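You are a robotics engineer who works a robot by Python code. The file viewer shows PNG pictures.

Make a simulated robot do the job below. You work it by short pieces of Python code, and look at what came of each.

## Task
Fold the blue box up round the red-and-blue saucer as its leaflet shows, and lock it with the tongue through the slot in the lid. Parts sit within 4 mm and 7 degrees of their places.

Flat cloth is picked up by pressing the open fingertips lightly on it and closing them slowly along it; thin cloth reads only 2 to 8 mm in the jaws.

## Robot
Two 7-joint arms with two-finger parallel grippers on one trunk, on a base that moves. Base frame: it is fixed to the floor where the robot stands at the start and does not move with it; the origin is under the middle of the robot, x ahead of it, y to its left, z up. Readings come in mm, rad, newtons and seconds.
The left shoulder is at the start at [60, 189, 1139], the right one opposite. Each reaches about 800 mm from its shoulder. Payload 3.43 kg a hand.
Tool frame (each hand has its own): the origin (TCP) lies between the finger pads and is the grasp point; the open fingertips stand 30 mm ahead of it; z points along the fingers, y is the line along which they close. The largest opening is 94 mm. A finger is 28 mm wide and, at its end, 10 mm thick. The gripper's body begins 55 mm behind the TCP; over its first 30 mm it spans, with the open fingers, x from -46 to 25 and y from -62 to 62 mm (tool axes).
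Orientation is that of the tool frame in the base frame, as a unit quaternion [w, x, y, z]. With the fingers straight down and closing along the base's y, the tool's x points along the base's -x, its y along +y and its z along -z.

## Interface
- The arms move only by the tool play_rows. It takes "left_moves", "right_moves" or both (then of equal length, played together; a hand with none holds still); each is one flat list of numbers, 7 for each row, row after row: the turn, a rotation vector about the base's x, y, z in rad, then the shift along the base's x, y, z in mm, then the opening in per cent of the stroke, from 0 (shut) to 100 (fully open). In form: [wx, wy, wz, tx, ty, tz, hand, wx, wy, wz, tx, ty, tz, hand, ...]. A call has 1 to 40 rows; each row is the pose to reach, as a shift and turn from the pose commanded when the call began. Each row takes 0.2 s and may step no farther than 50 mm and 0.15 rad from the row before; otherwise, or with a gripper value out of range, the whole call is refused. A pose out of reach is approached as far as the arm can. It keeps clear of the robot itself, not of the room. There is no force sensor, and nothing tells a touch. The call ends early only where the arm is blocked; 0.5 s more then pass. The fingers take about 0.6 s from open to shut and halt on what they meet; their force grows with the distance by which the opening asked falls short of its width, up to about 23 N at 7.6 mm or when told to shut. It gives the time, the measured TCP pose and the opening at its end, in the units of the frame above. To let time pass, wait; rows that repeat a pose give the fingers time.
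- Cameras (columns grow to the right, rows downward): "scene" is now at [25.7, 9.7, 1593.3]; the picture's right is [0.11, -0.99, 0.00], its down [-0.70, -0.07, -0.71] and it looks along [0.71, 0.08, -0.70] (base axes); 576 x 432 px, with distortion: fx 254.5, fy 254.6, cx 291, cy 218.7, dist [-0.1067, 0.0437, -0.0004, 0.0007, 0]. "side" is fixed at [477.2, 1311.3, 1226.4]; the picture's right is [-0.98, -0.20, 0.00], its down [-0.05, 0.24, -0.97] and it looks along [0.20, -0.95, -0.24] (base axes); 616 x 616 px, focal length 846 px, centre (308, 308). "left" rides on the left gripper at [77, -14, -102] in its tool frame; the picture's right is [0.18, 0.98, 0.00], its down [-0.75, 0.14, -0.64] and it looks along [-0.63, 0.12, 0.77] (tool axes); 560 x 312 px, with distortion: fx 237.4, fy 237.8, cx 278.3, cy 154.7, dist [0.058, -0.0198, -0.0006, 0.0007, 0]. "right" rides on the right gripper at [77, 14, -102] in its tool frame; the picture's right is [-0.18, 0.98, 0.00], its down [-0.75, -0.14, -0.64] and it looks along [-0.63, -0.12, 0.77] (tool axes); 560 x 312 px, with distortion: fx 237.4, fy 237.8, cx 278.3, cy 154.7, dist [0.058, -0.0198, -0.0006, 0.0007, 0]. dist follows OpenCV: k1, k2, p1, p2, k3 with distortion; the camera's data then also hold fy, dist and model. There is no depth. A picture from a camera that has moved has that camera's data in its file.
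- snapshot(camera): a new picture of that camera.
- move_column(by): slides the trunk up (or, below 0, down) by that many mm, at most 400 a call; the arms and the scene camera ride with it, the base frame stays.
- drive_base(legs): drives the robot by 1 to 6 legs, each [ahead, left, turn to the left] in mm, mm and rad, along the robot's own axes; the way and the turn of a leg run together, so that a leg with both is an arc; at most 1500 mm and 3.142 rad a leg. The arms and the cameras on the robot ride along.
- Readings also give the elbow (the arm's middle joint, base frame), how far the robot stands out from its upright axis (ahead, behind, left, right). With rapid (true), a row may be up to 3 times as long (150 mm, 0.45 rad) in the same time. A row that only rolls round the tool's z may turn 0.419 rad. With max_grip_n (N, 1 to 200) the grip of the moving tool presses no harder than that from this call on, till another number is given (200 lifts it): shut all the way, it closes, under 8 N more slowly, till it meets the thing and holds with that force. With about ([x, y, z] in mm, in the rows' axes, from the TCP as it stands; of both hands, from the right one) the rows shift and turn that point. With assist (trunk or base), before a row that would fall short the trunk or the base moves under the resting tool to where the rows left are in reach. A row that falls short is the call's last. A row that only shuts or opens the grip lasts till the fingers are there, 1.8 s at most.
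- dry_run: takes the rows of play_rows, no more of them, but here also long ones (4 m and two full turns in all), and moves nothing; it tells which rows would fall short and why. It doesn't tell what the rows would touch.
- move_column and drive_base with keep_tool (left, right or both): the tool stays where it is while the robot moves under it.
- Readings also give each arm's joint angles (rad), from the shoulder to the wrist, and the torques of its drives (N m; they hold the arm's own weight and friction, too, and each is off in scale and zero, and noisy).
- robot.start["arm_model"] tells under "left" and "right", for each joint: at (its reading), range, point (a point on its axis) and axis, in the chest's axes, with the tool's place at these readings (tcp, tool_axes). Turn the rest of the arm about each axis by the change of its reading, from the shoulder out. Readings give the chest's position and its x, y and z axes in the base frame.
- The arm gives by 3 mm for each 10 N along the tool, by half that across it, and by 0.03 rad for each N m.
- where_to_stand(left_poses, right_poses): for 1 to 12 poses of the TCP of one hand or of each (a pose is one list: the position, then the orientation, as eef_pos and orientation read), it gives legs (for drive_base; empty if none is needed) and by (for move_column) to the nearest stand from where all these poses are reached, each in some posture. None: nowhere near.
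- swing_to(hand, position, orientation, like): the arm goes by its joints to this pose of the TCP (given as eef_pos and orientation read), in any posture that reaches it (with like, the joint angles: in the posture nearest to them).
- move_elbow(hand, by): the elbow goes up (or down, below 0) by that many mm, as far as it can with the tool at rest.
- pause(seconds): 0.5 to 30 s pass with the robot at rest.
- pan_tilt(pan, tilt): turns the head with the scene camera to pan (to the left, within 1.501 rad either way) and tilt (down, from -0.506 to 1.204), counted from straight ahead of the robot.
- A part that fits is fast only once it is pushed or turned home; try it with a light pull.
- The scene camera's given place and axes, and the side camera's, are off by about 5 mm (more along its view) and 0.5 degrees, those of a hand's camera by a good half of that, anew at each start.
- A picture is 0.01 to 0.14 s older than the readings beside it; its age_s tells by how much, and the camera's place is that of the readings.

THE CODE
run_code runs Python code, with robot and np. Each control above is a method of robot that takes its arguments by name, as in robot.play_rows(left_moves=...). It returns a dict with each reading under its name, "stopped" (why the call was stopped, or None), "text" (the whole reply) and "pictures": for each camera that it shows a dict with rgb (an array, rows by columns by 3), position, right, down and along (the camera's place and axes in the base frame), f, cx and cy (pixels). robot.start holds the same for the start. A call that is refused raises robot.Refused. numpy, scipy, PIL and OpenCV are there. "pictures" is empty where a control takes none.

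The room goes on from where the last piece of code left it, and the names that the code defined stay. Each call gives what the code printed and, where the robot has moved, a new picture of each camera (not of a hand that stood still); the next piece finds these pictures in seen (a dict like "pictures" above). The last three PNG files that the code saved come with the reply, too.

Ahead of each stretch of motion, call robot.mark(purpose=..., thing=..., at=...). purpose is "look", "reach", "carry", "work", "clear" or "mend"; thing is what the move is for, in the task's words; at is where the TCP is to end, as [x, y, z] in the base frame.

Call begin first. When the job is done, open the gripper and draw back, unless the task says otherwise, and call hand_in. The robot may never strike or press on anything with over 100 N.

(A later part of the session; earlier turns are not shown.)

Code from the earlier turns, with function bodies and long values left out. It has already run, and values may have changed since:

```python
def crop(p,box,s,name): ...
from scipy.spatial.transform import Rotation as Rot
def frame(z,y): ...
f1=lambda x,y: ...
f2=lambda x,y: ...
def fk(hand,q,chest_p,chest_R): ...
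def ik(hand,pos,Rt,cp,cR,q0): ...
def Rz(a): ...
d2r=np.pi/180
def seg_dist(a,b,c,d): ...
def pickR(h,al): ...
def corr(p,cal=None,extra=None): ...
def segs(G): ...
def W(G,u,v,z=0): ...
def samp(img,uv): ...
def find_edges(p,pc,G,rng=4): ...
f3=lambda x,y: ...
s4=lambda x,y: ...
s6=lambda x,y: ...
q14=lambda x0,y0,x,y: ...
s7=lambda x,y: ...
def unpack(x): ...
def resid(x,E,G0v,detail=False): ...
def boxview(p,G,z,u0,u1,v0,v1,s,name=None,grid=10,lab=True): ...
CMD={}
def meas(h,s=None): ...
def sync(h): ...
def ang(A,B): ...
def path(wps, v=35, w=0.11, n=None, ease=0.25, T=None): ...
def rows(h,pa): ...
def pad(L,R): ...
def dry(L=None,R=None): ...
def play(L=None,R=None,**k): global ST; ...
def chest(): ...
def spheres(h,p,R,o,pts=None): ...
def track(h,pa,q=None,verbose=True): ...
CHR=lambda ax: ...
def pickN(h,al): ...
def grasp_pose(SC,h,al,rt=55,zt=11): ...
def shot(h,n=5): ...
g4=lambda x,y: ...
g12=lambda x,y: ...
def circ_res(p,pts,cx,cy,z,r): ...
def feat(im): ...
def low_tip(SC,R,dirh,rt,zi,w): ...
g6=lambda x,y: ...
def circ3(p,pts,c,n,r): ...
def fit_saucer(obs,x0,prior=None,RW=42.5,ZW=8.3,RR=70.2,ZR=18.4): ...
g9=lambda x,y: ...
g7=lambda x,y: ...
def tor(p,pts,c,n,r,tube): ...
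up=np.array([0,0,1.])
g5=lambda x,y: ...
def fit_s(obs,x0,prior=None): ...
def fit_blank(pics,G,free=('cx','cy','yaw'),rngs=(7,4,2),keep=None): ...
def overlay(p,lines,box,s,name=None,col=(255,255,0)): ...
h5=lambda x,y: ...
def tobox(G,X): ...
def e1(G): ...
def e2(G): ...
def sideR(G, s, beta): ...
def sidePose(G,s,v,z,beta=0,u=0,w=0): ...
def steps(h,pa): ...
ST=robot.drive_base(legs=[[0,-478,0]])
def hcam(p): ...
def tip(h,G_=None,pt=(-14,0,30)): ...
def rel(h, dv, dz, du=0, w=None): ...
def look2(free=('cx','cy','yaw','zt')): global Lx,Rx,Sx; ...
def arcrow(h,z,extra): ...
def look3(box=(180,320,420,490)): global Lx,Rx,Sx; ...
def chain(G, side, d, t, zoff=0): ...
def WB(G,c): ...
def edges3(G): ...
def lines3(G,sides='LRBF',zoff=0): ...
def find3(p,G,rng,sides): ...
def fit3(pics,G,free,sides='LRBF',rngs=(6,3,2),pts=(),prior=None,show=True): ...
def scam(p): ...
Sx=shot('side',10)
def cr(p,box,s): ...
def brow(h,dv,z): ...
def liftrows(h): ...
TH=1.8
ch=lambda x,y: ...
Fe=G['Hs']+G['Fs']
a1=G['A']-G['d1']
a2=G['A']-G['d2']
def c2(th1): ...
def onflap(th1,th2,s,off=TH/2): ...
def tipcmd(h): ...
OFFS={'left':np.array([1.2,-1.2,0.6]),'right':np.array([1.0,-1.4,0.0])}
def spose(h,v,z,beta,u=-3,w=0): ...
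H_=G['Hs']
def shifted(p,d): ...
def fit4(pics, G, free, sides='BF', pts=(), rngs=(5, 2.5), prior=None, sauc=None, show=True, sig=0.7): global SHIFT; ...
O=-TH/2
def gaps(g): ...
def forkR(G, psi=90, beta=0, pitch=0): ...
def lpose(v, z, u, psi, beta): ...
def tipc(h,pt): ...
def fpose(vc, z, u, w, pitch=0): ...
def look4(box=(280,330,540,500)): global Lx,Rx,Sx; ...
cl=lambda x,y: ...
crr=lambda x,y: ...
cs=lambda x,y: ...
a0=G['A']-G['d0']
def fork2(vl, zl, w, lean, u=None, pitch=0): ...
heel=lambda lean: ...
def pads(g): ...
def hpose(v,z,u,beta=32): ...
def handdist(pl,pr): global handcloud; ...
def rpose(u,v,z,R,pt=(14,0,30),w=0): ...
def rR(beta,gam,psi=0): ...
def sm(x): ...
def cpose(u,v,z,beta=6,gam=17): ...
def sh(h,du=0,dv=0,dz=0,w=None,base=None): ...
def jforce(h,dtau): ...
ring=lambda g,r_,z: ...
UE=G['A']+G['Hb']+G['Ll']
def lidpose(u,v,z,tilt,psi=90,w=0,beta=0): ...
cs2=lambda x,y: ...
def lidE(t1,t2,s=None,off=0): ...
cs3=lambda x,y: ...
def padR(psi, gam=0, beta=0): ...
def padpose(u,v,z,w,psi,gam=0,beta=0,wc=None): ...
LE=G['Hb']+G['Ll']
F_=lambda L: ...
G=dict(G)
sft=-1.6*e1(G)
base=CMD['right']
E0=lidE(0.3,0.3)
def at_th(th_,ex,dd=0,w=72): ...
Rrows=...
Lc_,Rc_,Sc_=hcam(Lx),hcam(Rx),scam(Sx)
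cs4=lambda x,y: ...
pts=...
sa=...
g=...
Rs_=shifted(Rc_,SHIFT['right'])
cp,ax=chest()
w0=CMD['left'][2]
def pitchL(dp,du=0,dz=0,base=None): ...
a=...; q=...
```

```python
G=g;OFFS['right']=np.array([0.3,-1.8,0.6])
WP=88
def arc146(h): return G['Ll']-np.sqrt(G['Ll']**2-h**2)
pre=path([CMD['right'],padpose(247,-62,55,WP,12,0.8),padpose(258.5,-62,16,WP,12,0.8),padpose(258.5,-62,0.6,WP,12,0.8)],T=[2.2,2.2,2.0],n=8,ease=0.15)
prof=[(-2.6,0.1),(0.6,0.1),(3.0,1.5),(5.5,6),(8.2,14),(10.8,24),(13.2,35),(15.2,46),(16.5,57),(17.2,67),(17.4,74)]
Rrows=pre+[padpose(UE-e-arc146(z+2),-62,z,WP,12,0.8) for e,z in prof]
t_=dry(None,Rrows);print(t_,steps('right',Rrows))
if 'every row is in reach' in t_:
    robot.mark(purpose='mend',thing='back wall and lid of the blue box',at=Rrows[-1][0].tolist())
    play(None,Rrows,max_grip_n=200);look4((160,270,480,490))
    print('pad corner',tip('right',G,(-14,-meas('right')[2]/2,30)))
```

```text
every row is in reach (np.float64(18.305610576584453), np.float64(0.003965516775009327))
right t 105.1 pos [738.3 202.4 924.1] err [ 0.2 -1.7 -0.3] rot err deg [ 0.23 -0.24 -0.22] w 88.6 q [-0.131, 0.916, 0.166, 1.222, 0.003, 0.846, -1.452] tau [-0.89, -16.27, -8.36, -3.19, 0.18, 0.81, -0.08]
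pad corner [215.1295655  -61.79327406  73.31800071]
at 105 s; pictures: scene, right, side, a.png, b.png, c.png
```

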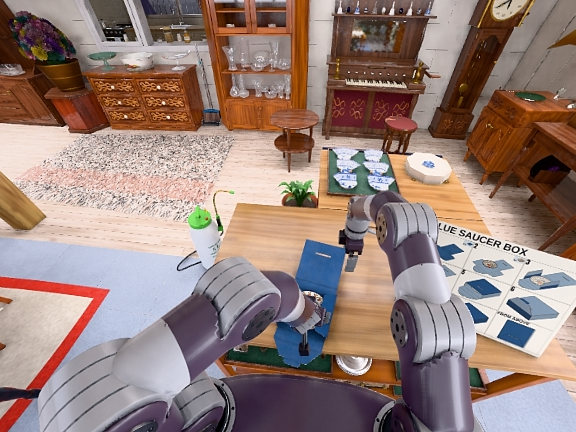

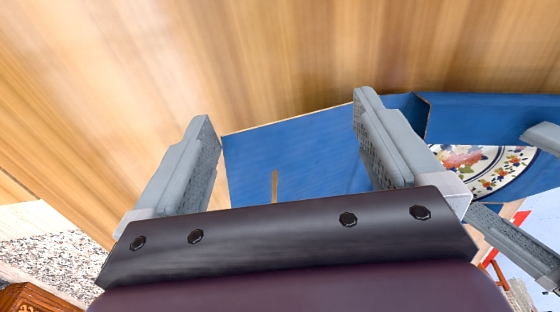

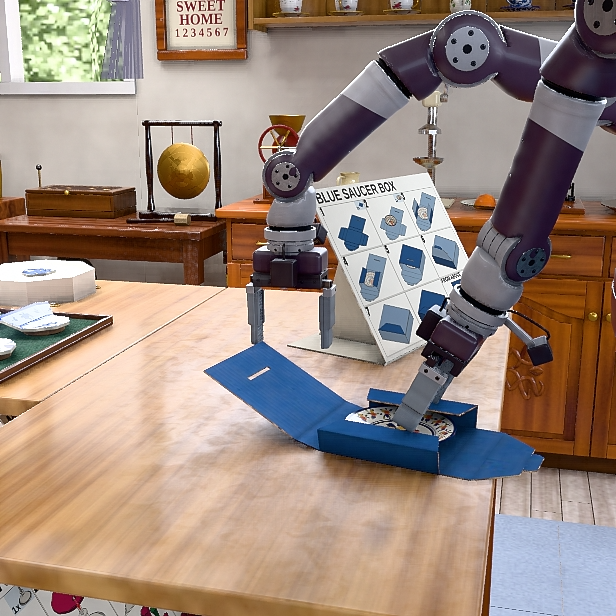

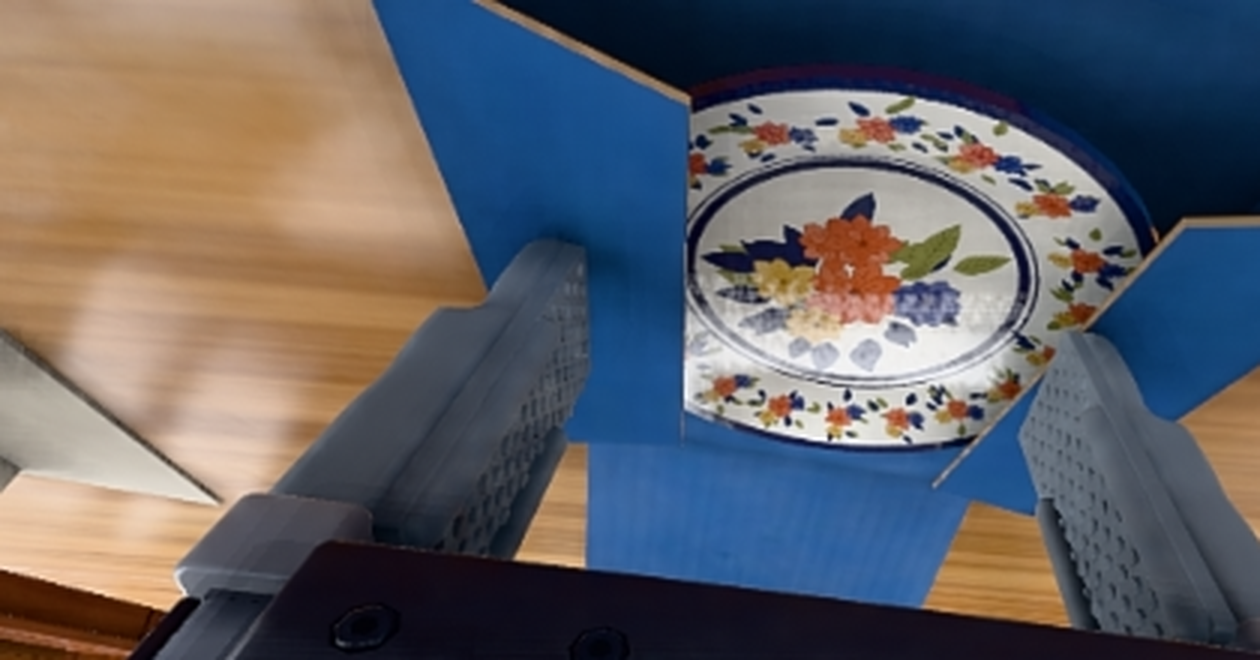

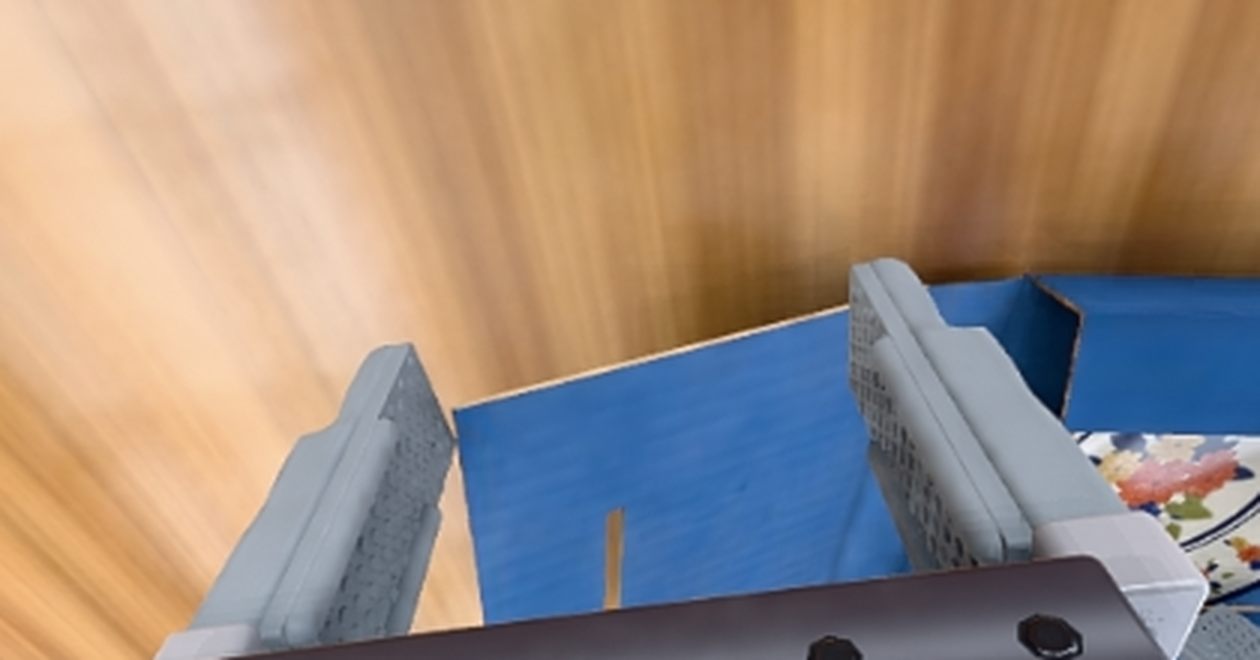

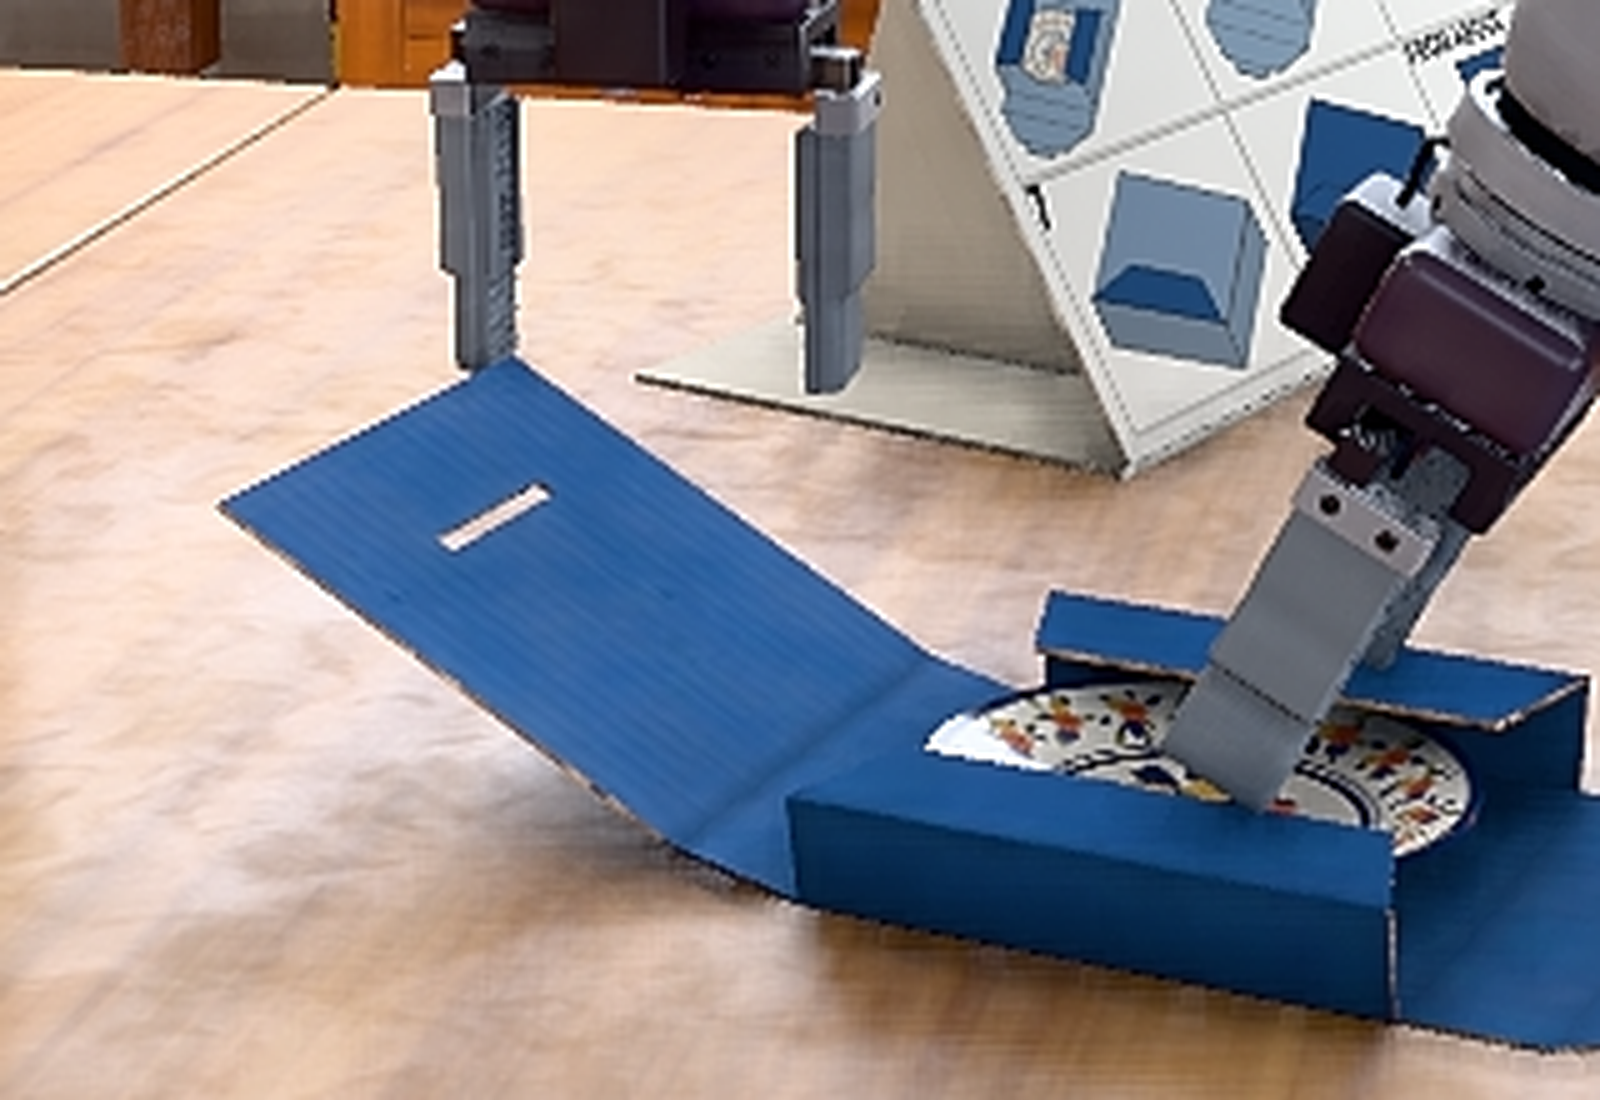

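```python
Lc_,Rc_,Sc_=hcam(Lx),hcam(Rx),scam(Sx)
pts=[(Lc_,'R',(Fe,-a2),cl(690,100)),(Lc_,'L',(Fe,-a2),cl(1182,223)),(Lc_,'L',(Fe,a2),cl(934,485)),(Lc_,'R',(Fe,a2,O),cl(681,443)),
(Rc_,'R',(H_,a1),crr(1081,315)),(Rc_,'R',(0,a0),crr(1030,275)),(Rc_,'B',(LE,-G['Wb'],TH/2),crr(453,411)),
(Sc_,'L',(H_,a1,O),cs4(786,800)),(Sc_,'L',(H_,-a1),cs4(1391,912)),(Sc_,'R',(Fe,a2),cs4(1039,644)),(Sc_,'R',(H_,a1,O),cs4(1051,591)),(Sc_,'R',(H_,-a1),cs4(1587,679)),(Sc_,'B',(LE,G['Wb']),cs4(218,507)),(Sc_,'B',(LE,-G['Wb'],TH/2),cs4(514,356)),(Sc_,'B',(G['Hb'],G['Wb']),cs4(676,848))]
sa=[(Lc_,np.array([cl(*a) for a in[(700,85),(770,67),(860,63),(960,80),(1050,120),(1120,180),(1155,235),(700,417),(780,442),(870,452),(950,449)]]))]
g0=dict(G);sft=-19*e1(G)+4*e2(G);g0.update(cx=G['cx']+sft[0],cy=G['cy']+sft[1],B1=12,B2=16,L1=72,L2=107)
g=fit4([Lc_,Rc_,Sc_],g0,['cx','cy','yaw','L1','L2','R1','R2','B1','B2'],sides='',pts=pts,sauc=sa,rngs=(5,),sig=1.0,show=False)
g=fit4([Lc_,Rc_,Sc_],g,['cx','cy','yaw','L1','L2','R1','R2','B1','B2'],pts=pts,sauc=sa,rngs=(3,2.5),sig=1.0)
print('moved',tobox(G,W(g,0,0,0)).round(1),(g['yaw']-G['yaw'])/d2r,'edge',np.round(chain(g,'B',178.2,0),1));pads(g)
print('flap edges',np.round(chain(g,'L',Fe,0,O),1),np.round(chain(g,'R',Fe,0,O),1))
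print('pad corner',tip('right',g,(-14,-meas('right')[2]/2,30))+tobox(g,W(g,0,0)+SHIFT['right']))
overlay(Sc_,lines3(g),(190,320,560,490),3.6,'c.png');crop(Rx,(170,90,310,210),7,'b.png')
```

```text
cx=570.8±0.3 cy=334.2±0.6 yaw=-0.2529±0.001 L1=76.3±0.8 L2=102.6±1.1 R1=83.7±0.7 R2=98.1±0.9 B1=13.8±0.7 B2=13.8±0.9 su=0.7±0.4 sv=-0.8±0.5 [30, 52, 129] rms 0.39 shifts [ 0.   0.4  0.3  0.4 -1.9 -0.2 -0.   0.1  0.2]
point residuals [(-0.6, 0.3), (0.4, -0.1), (-0.1, 0.1), (0.4, -0.0), (1.2, 1.1), (-0.4, 1.7), (0.6, 1.6), (0.5, -0.3), (-0.3, -0.9), (-1.0, 1.0), (0.1, 0.0), (0.1, -0.6), (-0.5, -0.2), (-0.3, -0.3), (0.3, -0.0)]
moved [-18.5   4.8   0. ] -1.0914983991490879 edge [235.6   0.   76.1]
pads [-29.   38.1  31. ] [-25.  -55.5  31.1]
flap edges [ 0.  41.8 31.8] [  0.  -38.   30.5]
pad corner [235.78586698 -63.85850704  73.12656996]
at 105 s; pictures: c.png, b.png
```

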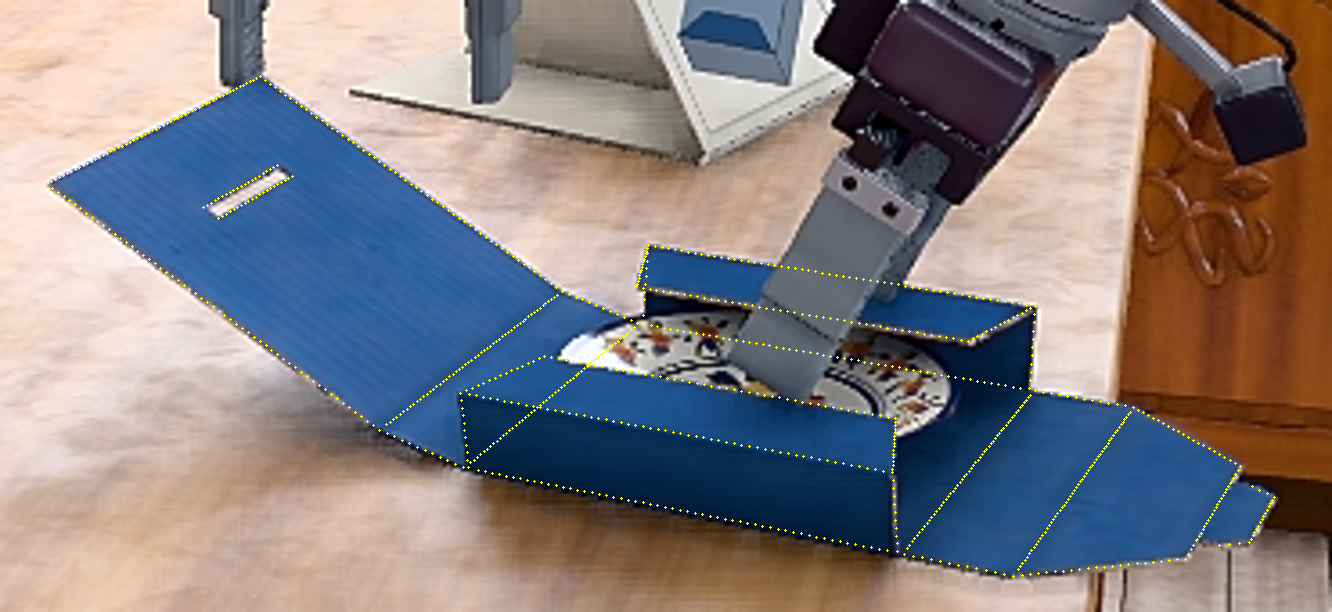

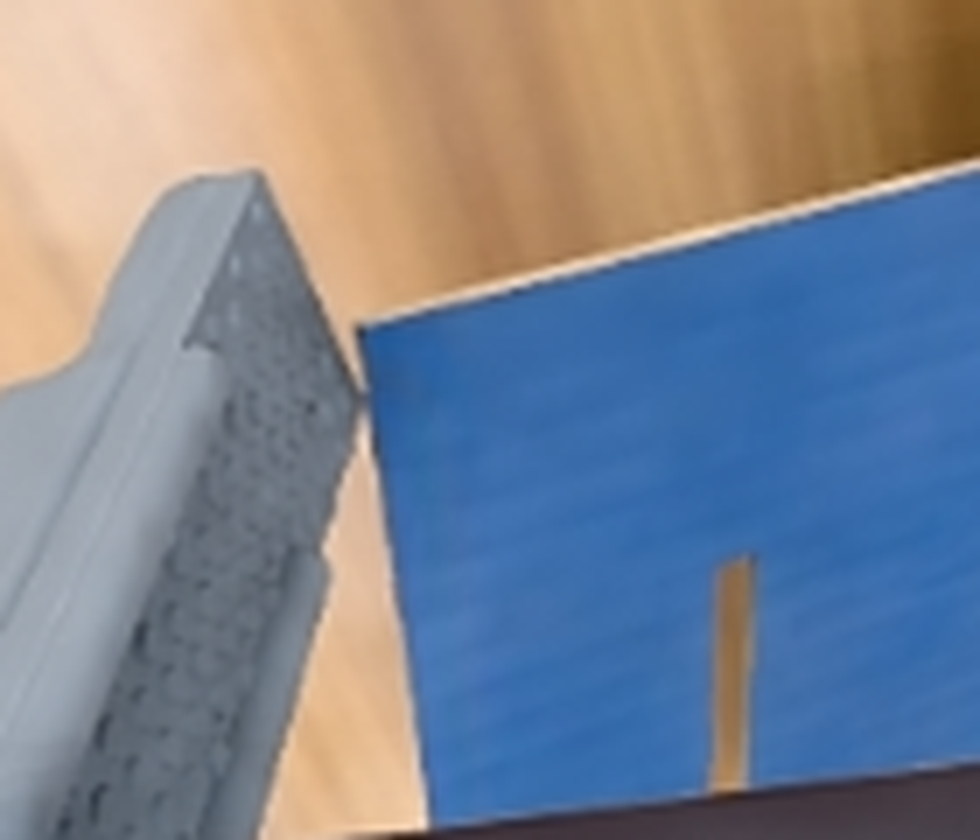

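```python
G=g;OFFS['right']=np.array([0,0,0.])
c0=tipc('right',(-14,-WP/2,30));E0=lidE(G['B1'],G['B2'],off=TH/2);print(c0,E0)
OFFS['right']=np.array([E0[0]-c0[0],-63.5-c0[1],0.3])
ps0=np.degrees(np.arctan2(CMD['right'][1][:,0]@e1(G),-CMD['right'][1][:,0]@e2(G)));print(ps0,OFFS)
d0=E0[1]-c0[2]-0.3
def lidrow(th_):
    d_=np.interp(th_,[13.8,20,27,33,38,45,50,55,60],[d0,d0,d0+1.5,9,16,26,42,56,64]);ex=np.interp(th_,[13.8,15,17,22,28,35,45,55],[0,1.1,2.4,4.4,5.7,5.7,4,3])
    v_=np.interp(th_,[28,50],[-63.5,-55]);ps=np.interp(th_,[13.8,24,45,60],[ps0,ps0+1,34,48])
    E_=lidE(th_,th_,off=TH/2)-[0,d_] if th_<=45 else lidE(th_,th_,G['Ll']-d_,TH/2)
    return padpose(E_[0]-ex,v_,E_[1],WP,ps,np.interp(th_,[13.8,30],[0.8,0]))
Rrows=[lidrow(t_) for t_ in(14.8,16.5,19,22,25.3,28.6,32,35.2,38.2,40.8,42.7,43.7)]
t_=dry(None,Rrows);print(t_,steps('right',Rrows),handdist([CMD['left']],Rrows))
if 'every row is in reach' in t_:
    robot.mark(purpose='work',thing='back wall and lid of the blue box',at=Rrows[-1][0].tolist())
    play(None,Rrows);look4((240,250,560,490))
    print('pad corner',tip('right',G,(-14,-meas('right')[2]/2,30)))
```

```text
[233.74171717 -60.53562942  73.4       ] [235.99880081  75.32124964]
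13.091498399149089 {'left': array([0.8, 0. , 0.3]), 'right': array([ 2.25708364, -2.96437058,  0.3       ])}
every row is in reach (np.float64(18.09862801791827), np.float64(0.056269805582381656)) [143. 140. 136. 131. 122. 114. 106.  95.  86.  78.  73.  70.]
right t 107.8 pos [618.  228.3 994.7] err [ 2.1 -1.2 -0.2] rot err deg [-0.23 -0.12  0.12] w 88.3 q [-0.227, 0.401, 0.305, 1.756, -0.002, 0.675, -1.703] tau [0.26, -12.26, -7.88, -3.78, 0.04, 0.31, -0.07]
pad corner [101.73862009 -55.07797435 144.27020224]
at 108 s; pictures: scene, right, side, a.png, b.png, c.png
```

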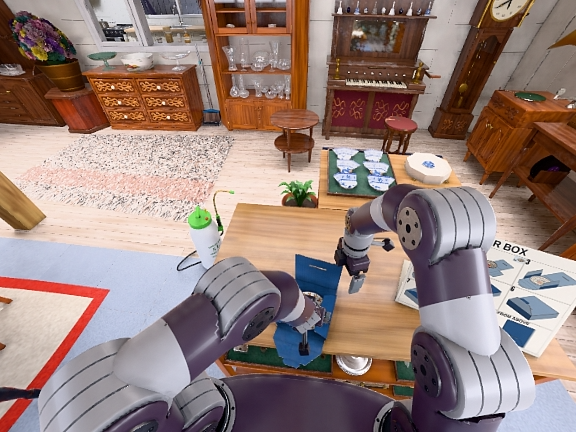

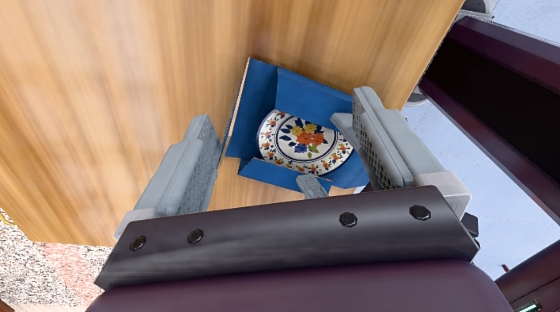

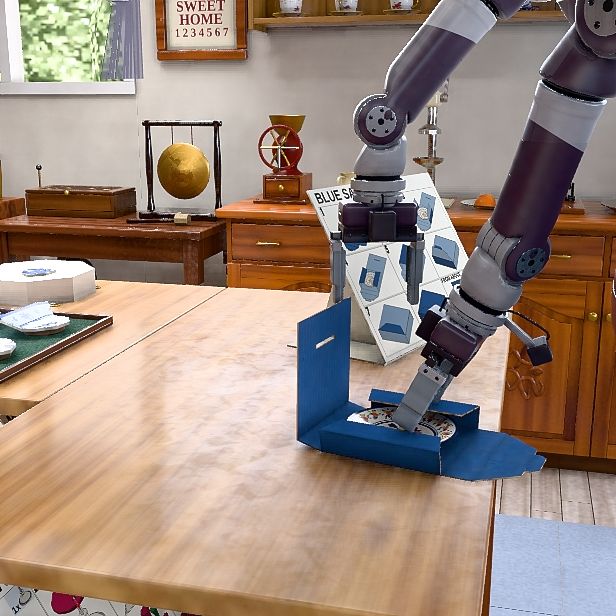

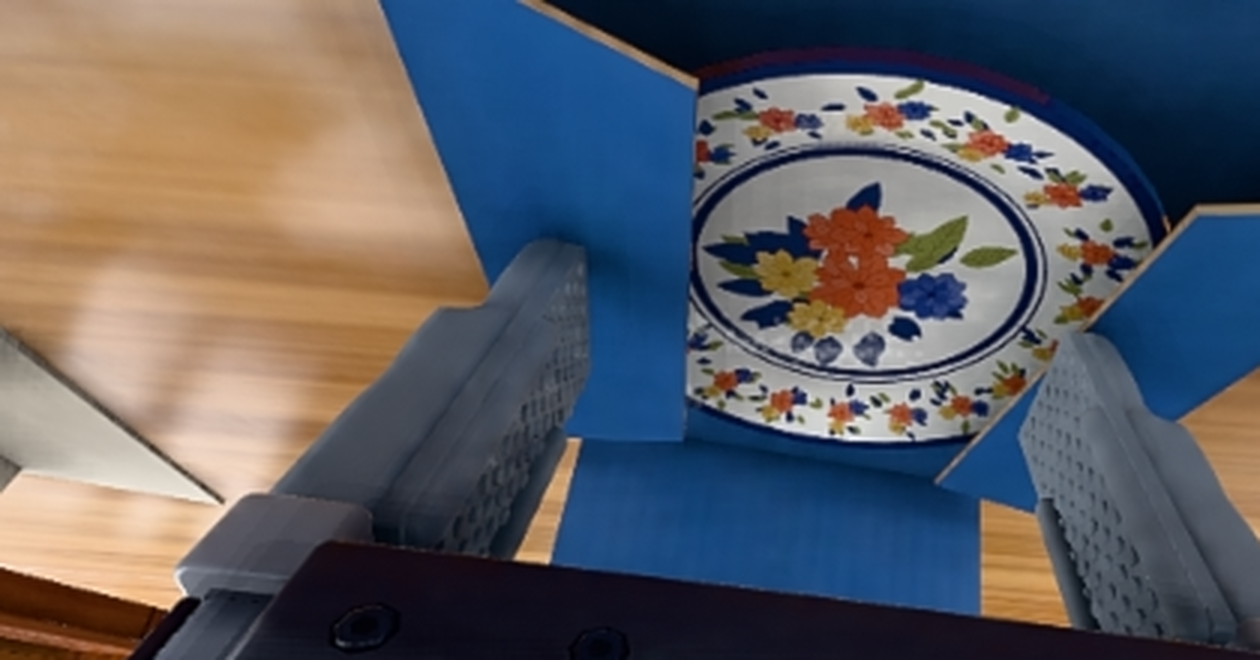

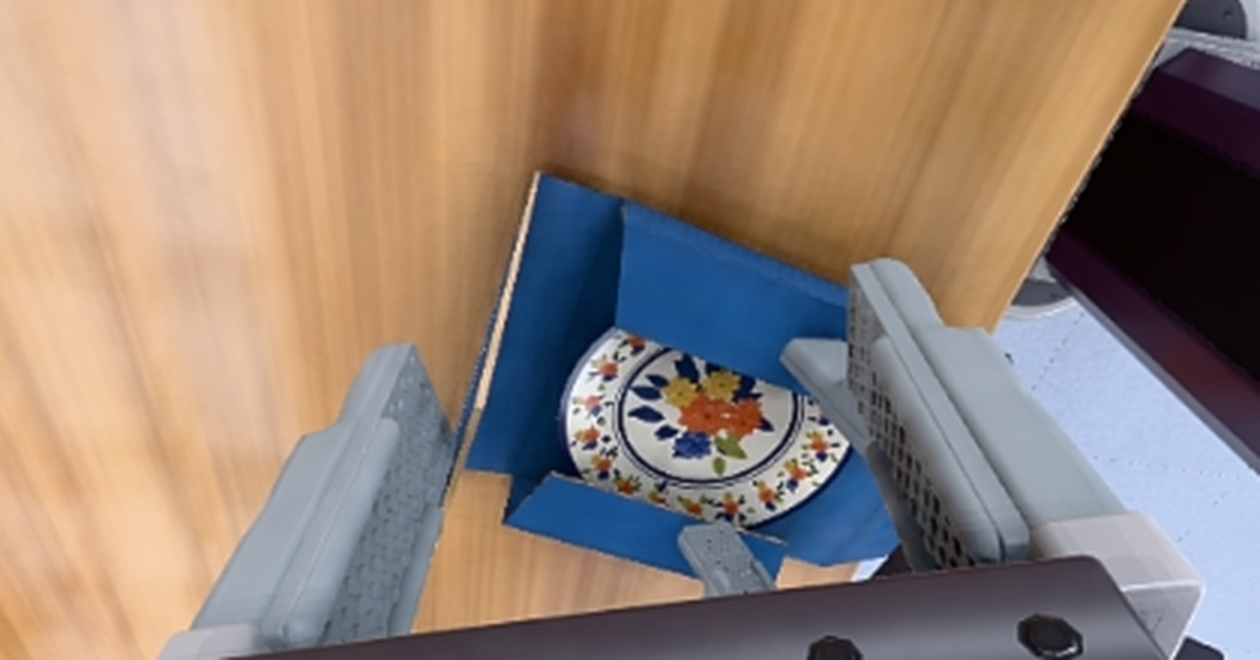

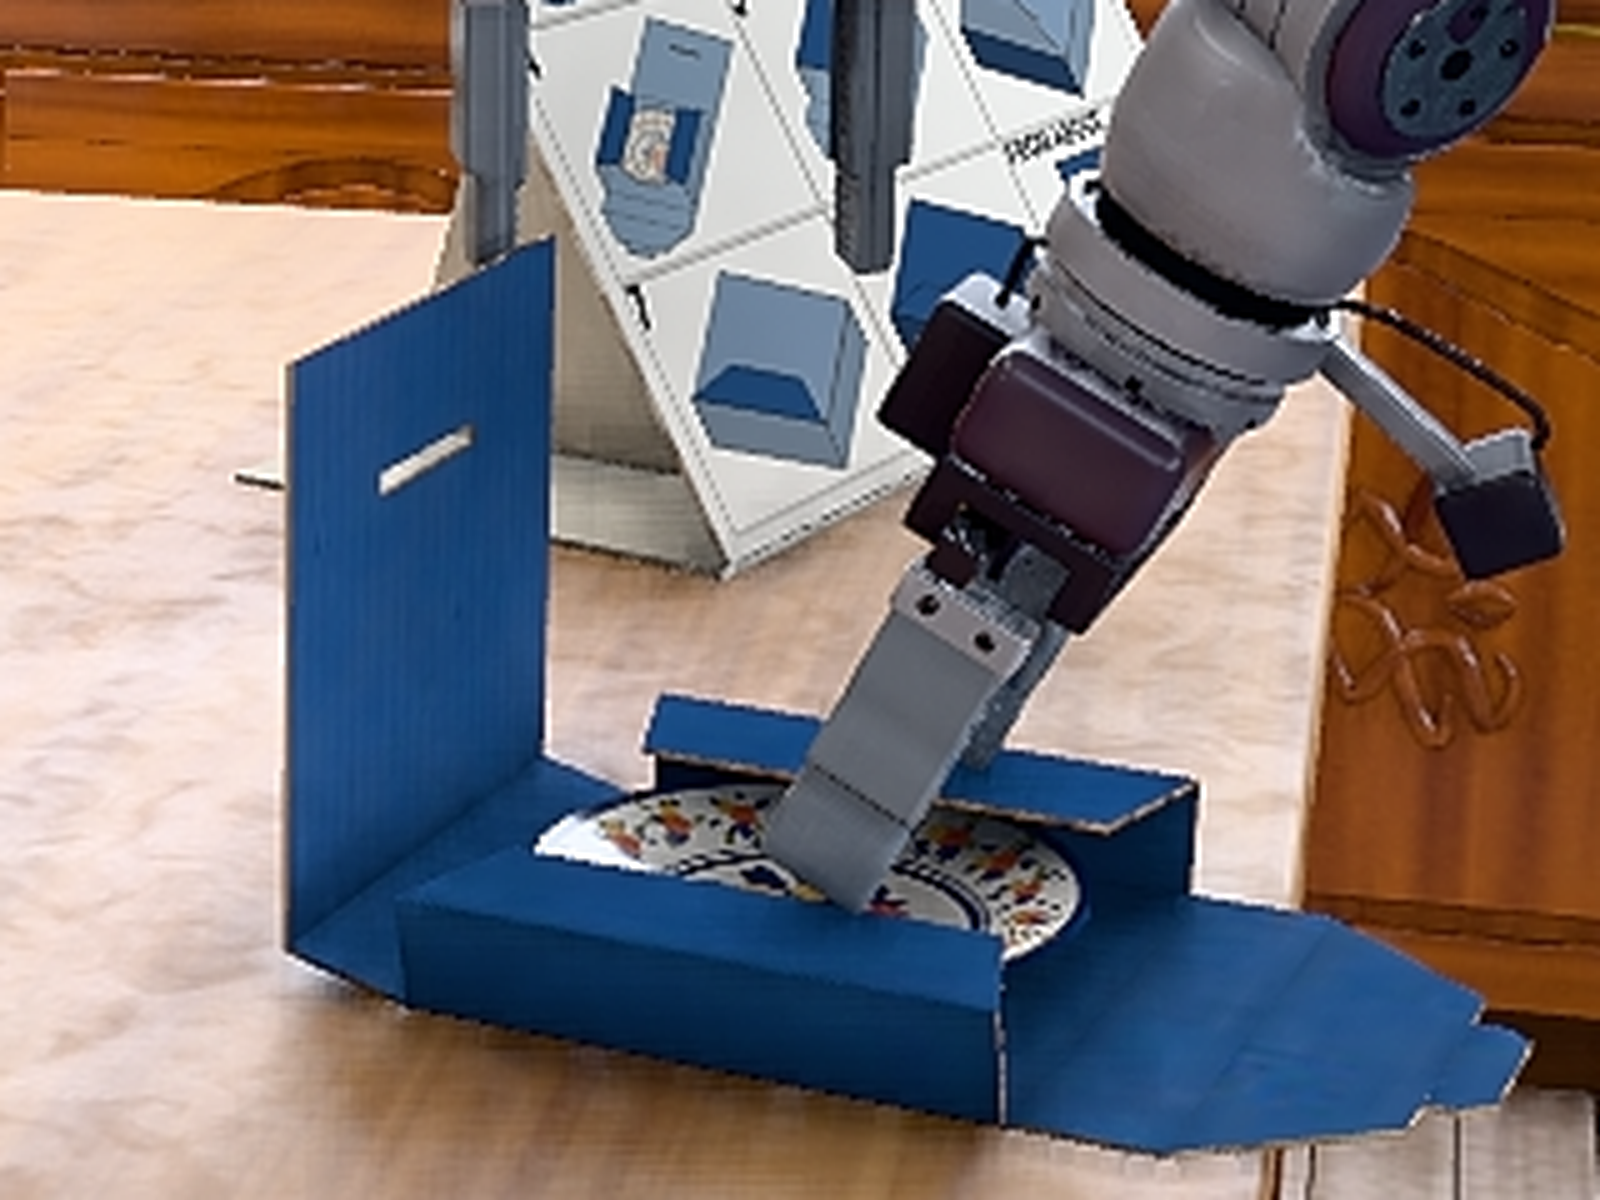

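```python
Lc_,Rc_,Sc_=hcam(Lx),hcam(Rx),scam(Sx)
cs5=lambda x,y:(240+x/5-.5,250+y/5-.5)
pts=[(Lc_,'R',(Fe,-a2),cl(697,84)),(Lc_,'L',(Fe,-a2),cl(1197,211)),(Lc_,'L',(Fe,a2),cl(939,481)),(Lc_,'R',(Fe,a2,O),cl(683,441)),
(Rc_,'R',(Fe,a2,O),crr(614,325)),(Rc_,'L',(H_,a1,O),crr(503,523)),(Rc_,'L',(Fe,a2),crr(552,473)),(Rc_,'B',(G['Hb'],-G['Wb']),crr(538,172)),
(Sc_,'L',(H_,a1,O),cs5(398,905)),(Sc_,'L',(H_,-a1),cs5(999,1013)),(Sc_,'R',(Fe,a2),cs5(645,748)),(Sc_,'R',(H_,a1,O),cs5(659,695)),(Sc_,'R',(H_,-a1),cs5(1196,781)),(Sc_,'B',(LE,G['Wb']),cs5(290,366)),(Sc_,'B',(LE,-G['Wb'],TH/2),cs5(554,236)),(Sc_,'B',(G['Hb'],G['Wb']),cs5(287,949)),(Sc_,'B',(G['Hb'],-G['Wb'],TH/2),cs5(545,755))]
sa=[(Lc_,np.array([cl(*a) for a in[(700,67),(780,48),(870,45),(970,62),(1060,103),(1130,163),(1166,220),(700,413),(780,439),(870,450),(950,447)]]))]
g0=dict(G);g0.update(B1=17,B2=72)
g=fit4([Lc_,Rc_,Sc_],g0,['cx','cy','yaw','L1','L2','R1','R2','B1','B2'],sides='',pts=pts,sauc=sa,rngs=(5,),sig=1.0,show=False)
g=fit4([Lc_,Rc_,Sc_],g,['cx','cy','yaw','L1','L2','R1','R2','B1','B2'],sides='F',pts=pts,sauc=sa,rngs=(3,2.5),sig=1.0)
print('moved',tobox(G,W(g,0,0,0)).round(1),(g['yaw']-G['yaw'])/d2r,'edge',np.round(chain(g,'B',178.2,0),1));pads(g)
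print('flap edges',np.round(chain(g,'L',Fe,0,O),1),np.round(chain(g,'R',Fe,0,O),1))
print('pad corner',tip('right',g,(-14,-meas('right')[2]/2,30))+tobox(g,W(g,0,0)+SHIFT['right']))
overlay(Sc_,lines3(g),(270,280,560,490),4.5,'c.png')
```

```text
cx=568.6±0.4 cy=334.8±0.7 yaw=-0.2549±0.002 L1=76.0±1.2 L2=104.0±1.7 R1=84.8±1.1 R2=98.0±1.3 B1=13.0±0.9 B2=77.7±0.9 su=-0.0±0.6 sv=-1.1±0.6 [1, 7, 43] rms 0.52 shifts [ 0.1 -0.2 -0.2  1.2 -0.1  1.  -0.1  0.   0.2]
point residuals [(-0.6, 0.4), (0.4, -0.2), (-0.4, 0.3), (0.6, -0.5), (0.4, 0.8), (-0.7, 0.5), (-0.4, -0.3), (0.0, -0.9), (-0.3, -0.9), (-0.1, -0.6), (-0.6, 1.1), (0.1, -0.4), (0.1, -0.5), (0.0, -0.5), (0.1, -0.5), (-0.3, 0.4), (-1.0, -0.0)]
moved [-2.3  0.   0. ] -0.11091728121713833 edge [104.4   0.  154.1]
pads [-26.1  37.7  30.3] [-22.  -55.9  30.4]
flap edges [ 0.  41.9 31. ] [  0.  -37.4  29.8]
pad corner [105.38850894 -54.64506399 145.28247904]
at 108 s; pictures: c.png
```

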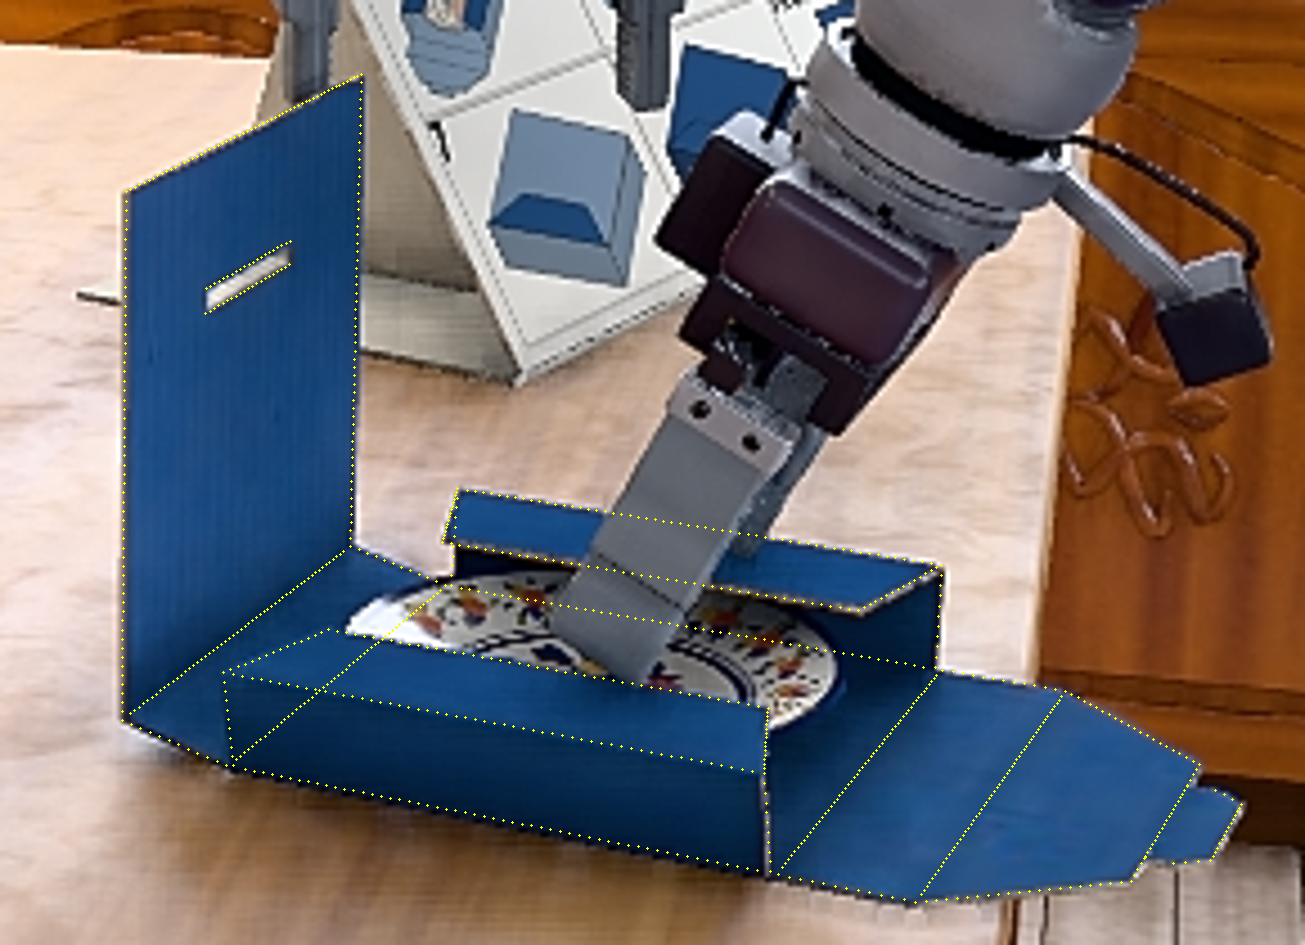

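```python
G=g;OFFS['right']=np.array([0,0,0.])
PC=(-14,-WP/2,30);c0=tipc('right',PC);OFFS['right']=np.array([105.4-c0[0],-55-c0[1],0.5]);print(c0,OFFS)
ps0=np.degrees(np.arctan2(CMD['right'][1][:,0]@e1(G),-CMD['right'][1][:,0]@e2(G)))
def padpose2(u,v,z,psi,gam=0,beta=0,w=None):
    w=WP if w is None else w
    return rpose(u,v,z,Rot.from_rotvec(e1(G)*beta*d2r).as_matrix()@Rot.from_rotvec(e2(G)*gam*d2r).as_matrix()@padR(psi),(-14,-w/2,30),w)
z0=c0[2]+0.5
Rrows=[padpose2(105.2,-55,z0+0.5,ps0,3),padpose2(104.6,-54.8,z0,ps0+1,6.5)]+[padpose2(104.2,-55+7*k,z0-47*k,ps0+1+9*k,8) for k in(0.08,0.24,0.44,0.64,0.82,0.94,1.0)]
t_=dry(None,Rrows);print(t_,steps('right',Rrows),handdist([CMD['left']],Rrows))
if 'every row is in reach' in t_:
    robot.mark(purpose='work',thing='back wall and lid of the blue box',at=Rrows[-1][0].tolist())
    play(None,Rrows);look4((240,250,560,490))
    print('pad corner',tip('right',G,PC))
```

```text
[101.7245323  -54.2823754  144.45946398] {'left': array([0.8, 0. , 0.3]), 'right': array([ 3.6754677, -0.7176246,  0.5      ])}
every row is in reach (np.float64(9.661080888060598), np.float64(0.06353019818060515)) [71. 74. 74. 73. 73. 72. 71. 70. 70.]
right t 109.9 pos [626.  227.5 950.6] err [-0.1 -1.9 -0.1] rot err deg [-0.02  0.14 -0.46] w 88.3 q [-0.194, 0.588, 0.3, 1.607, 0.079, 0.775, -1.965] tau [-0.08, -14.93, -7.68, -2.89, 0.0, 0.35, 0.01]
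pad corner [101.19275458 -49.30499416  97.25297404]
at 110 s; pictures: scene, right, side, a.png, b.png, c.png
```

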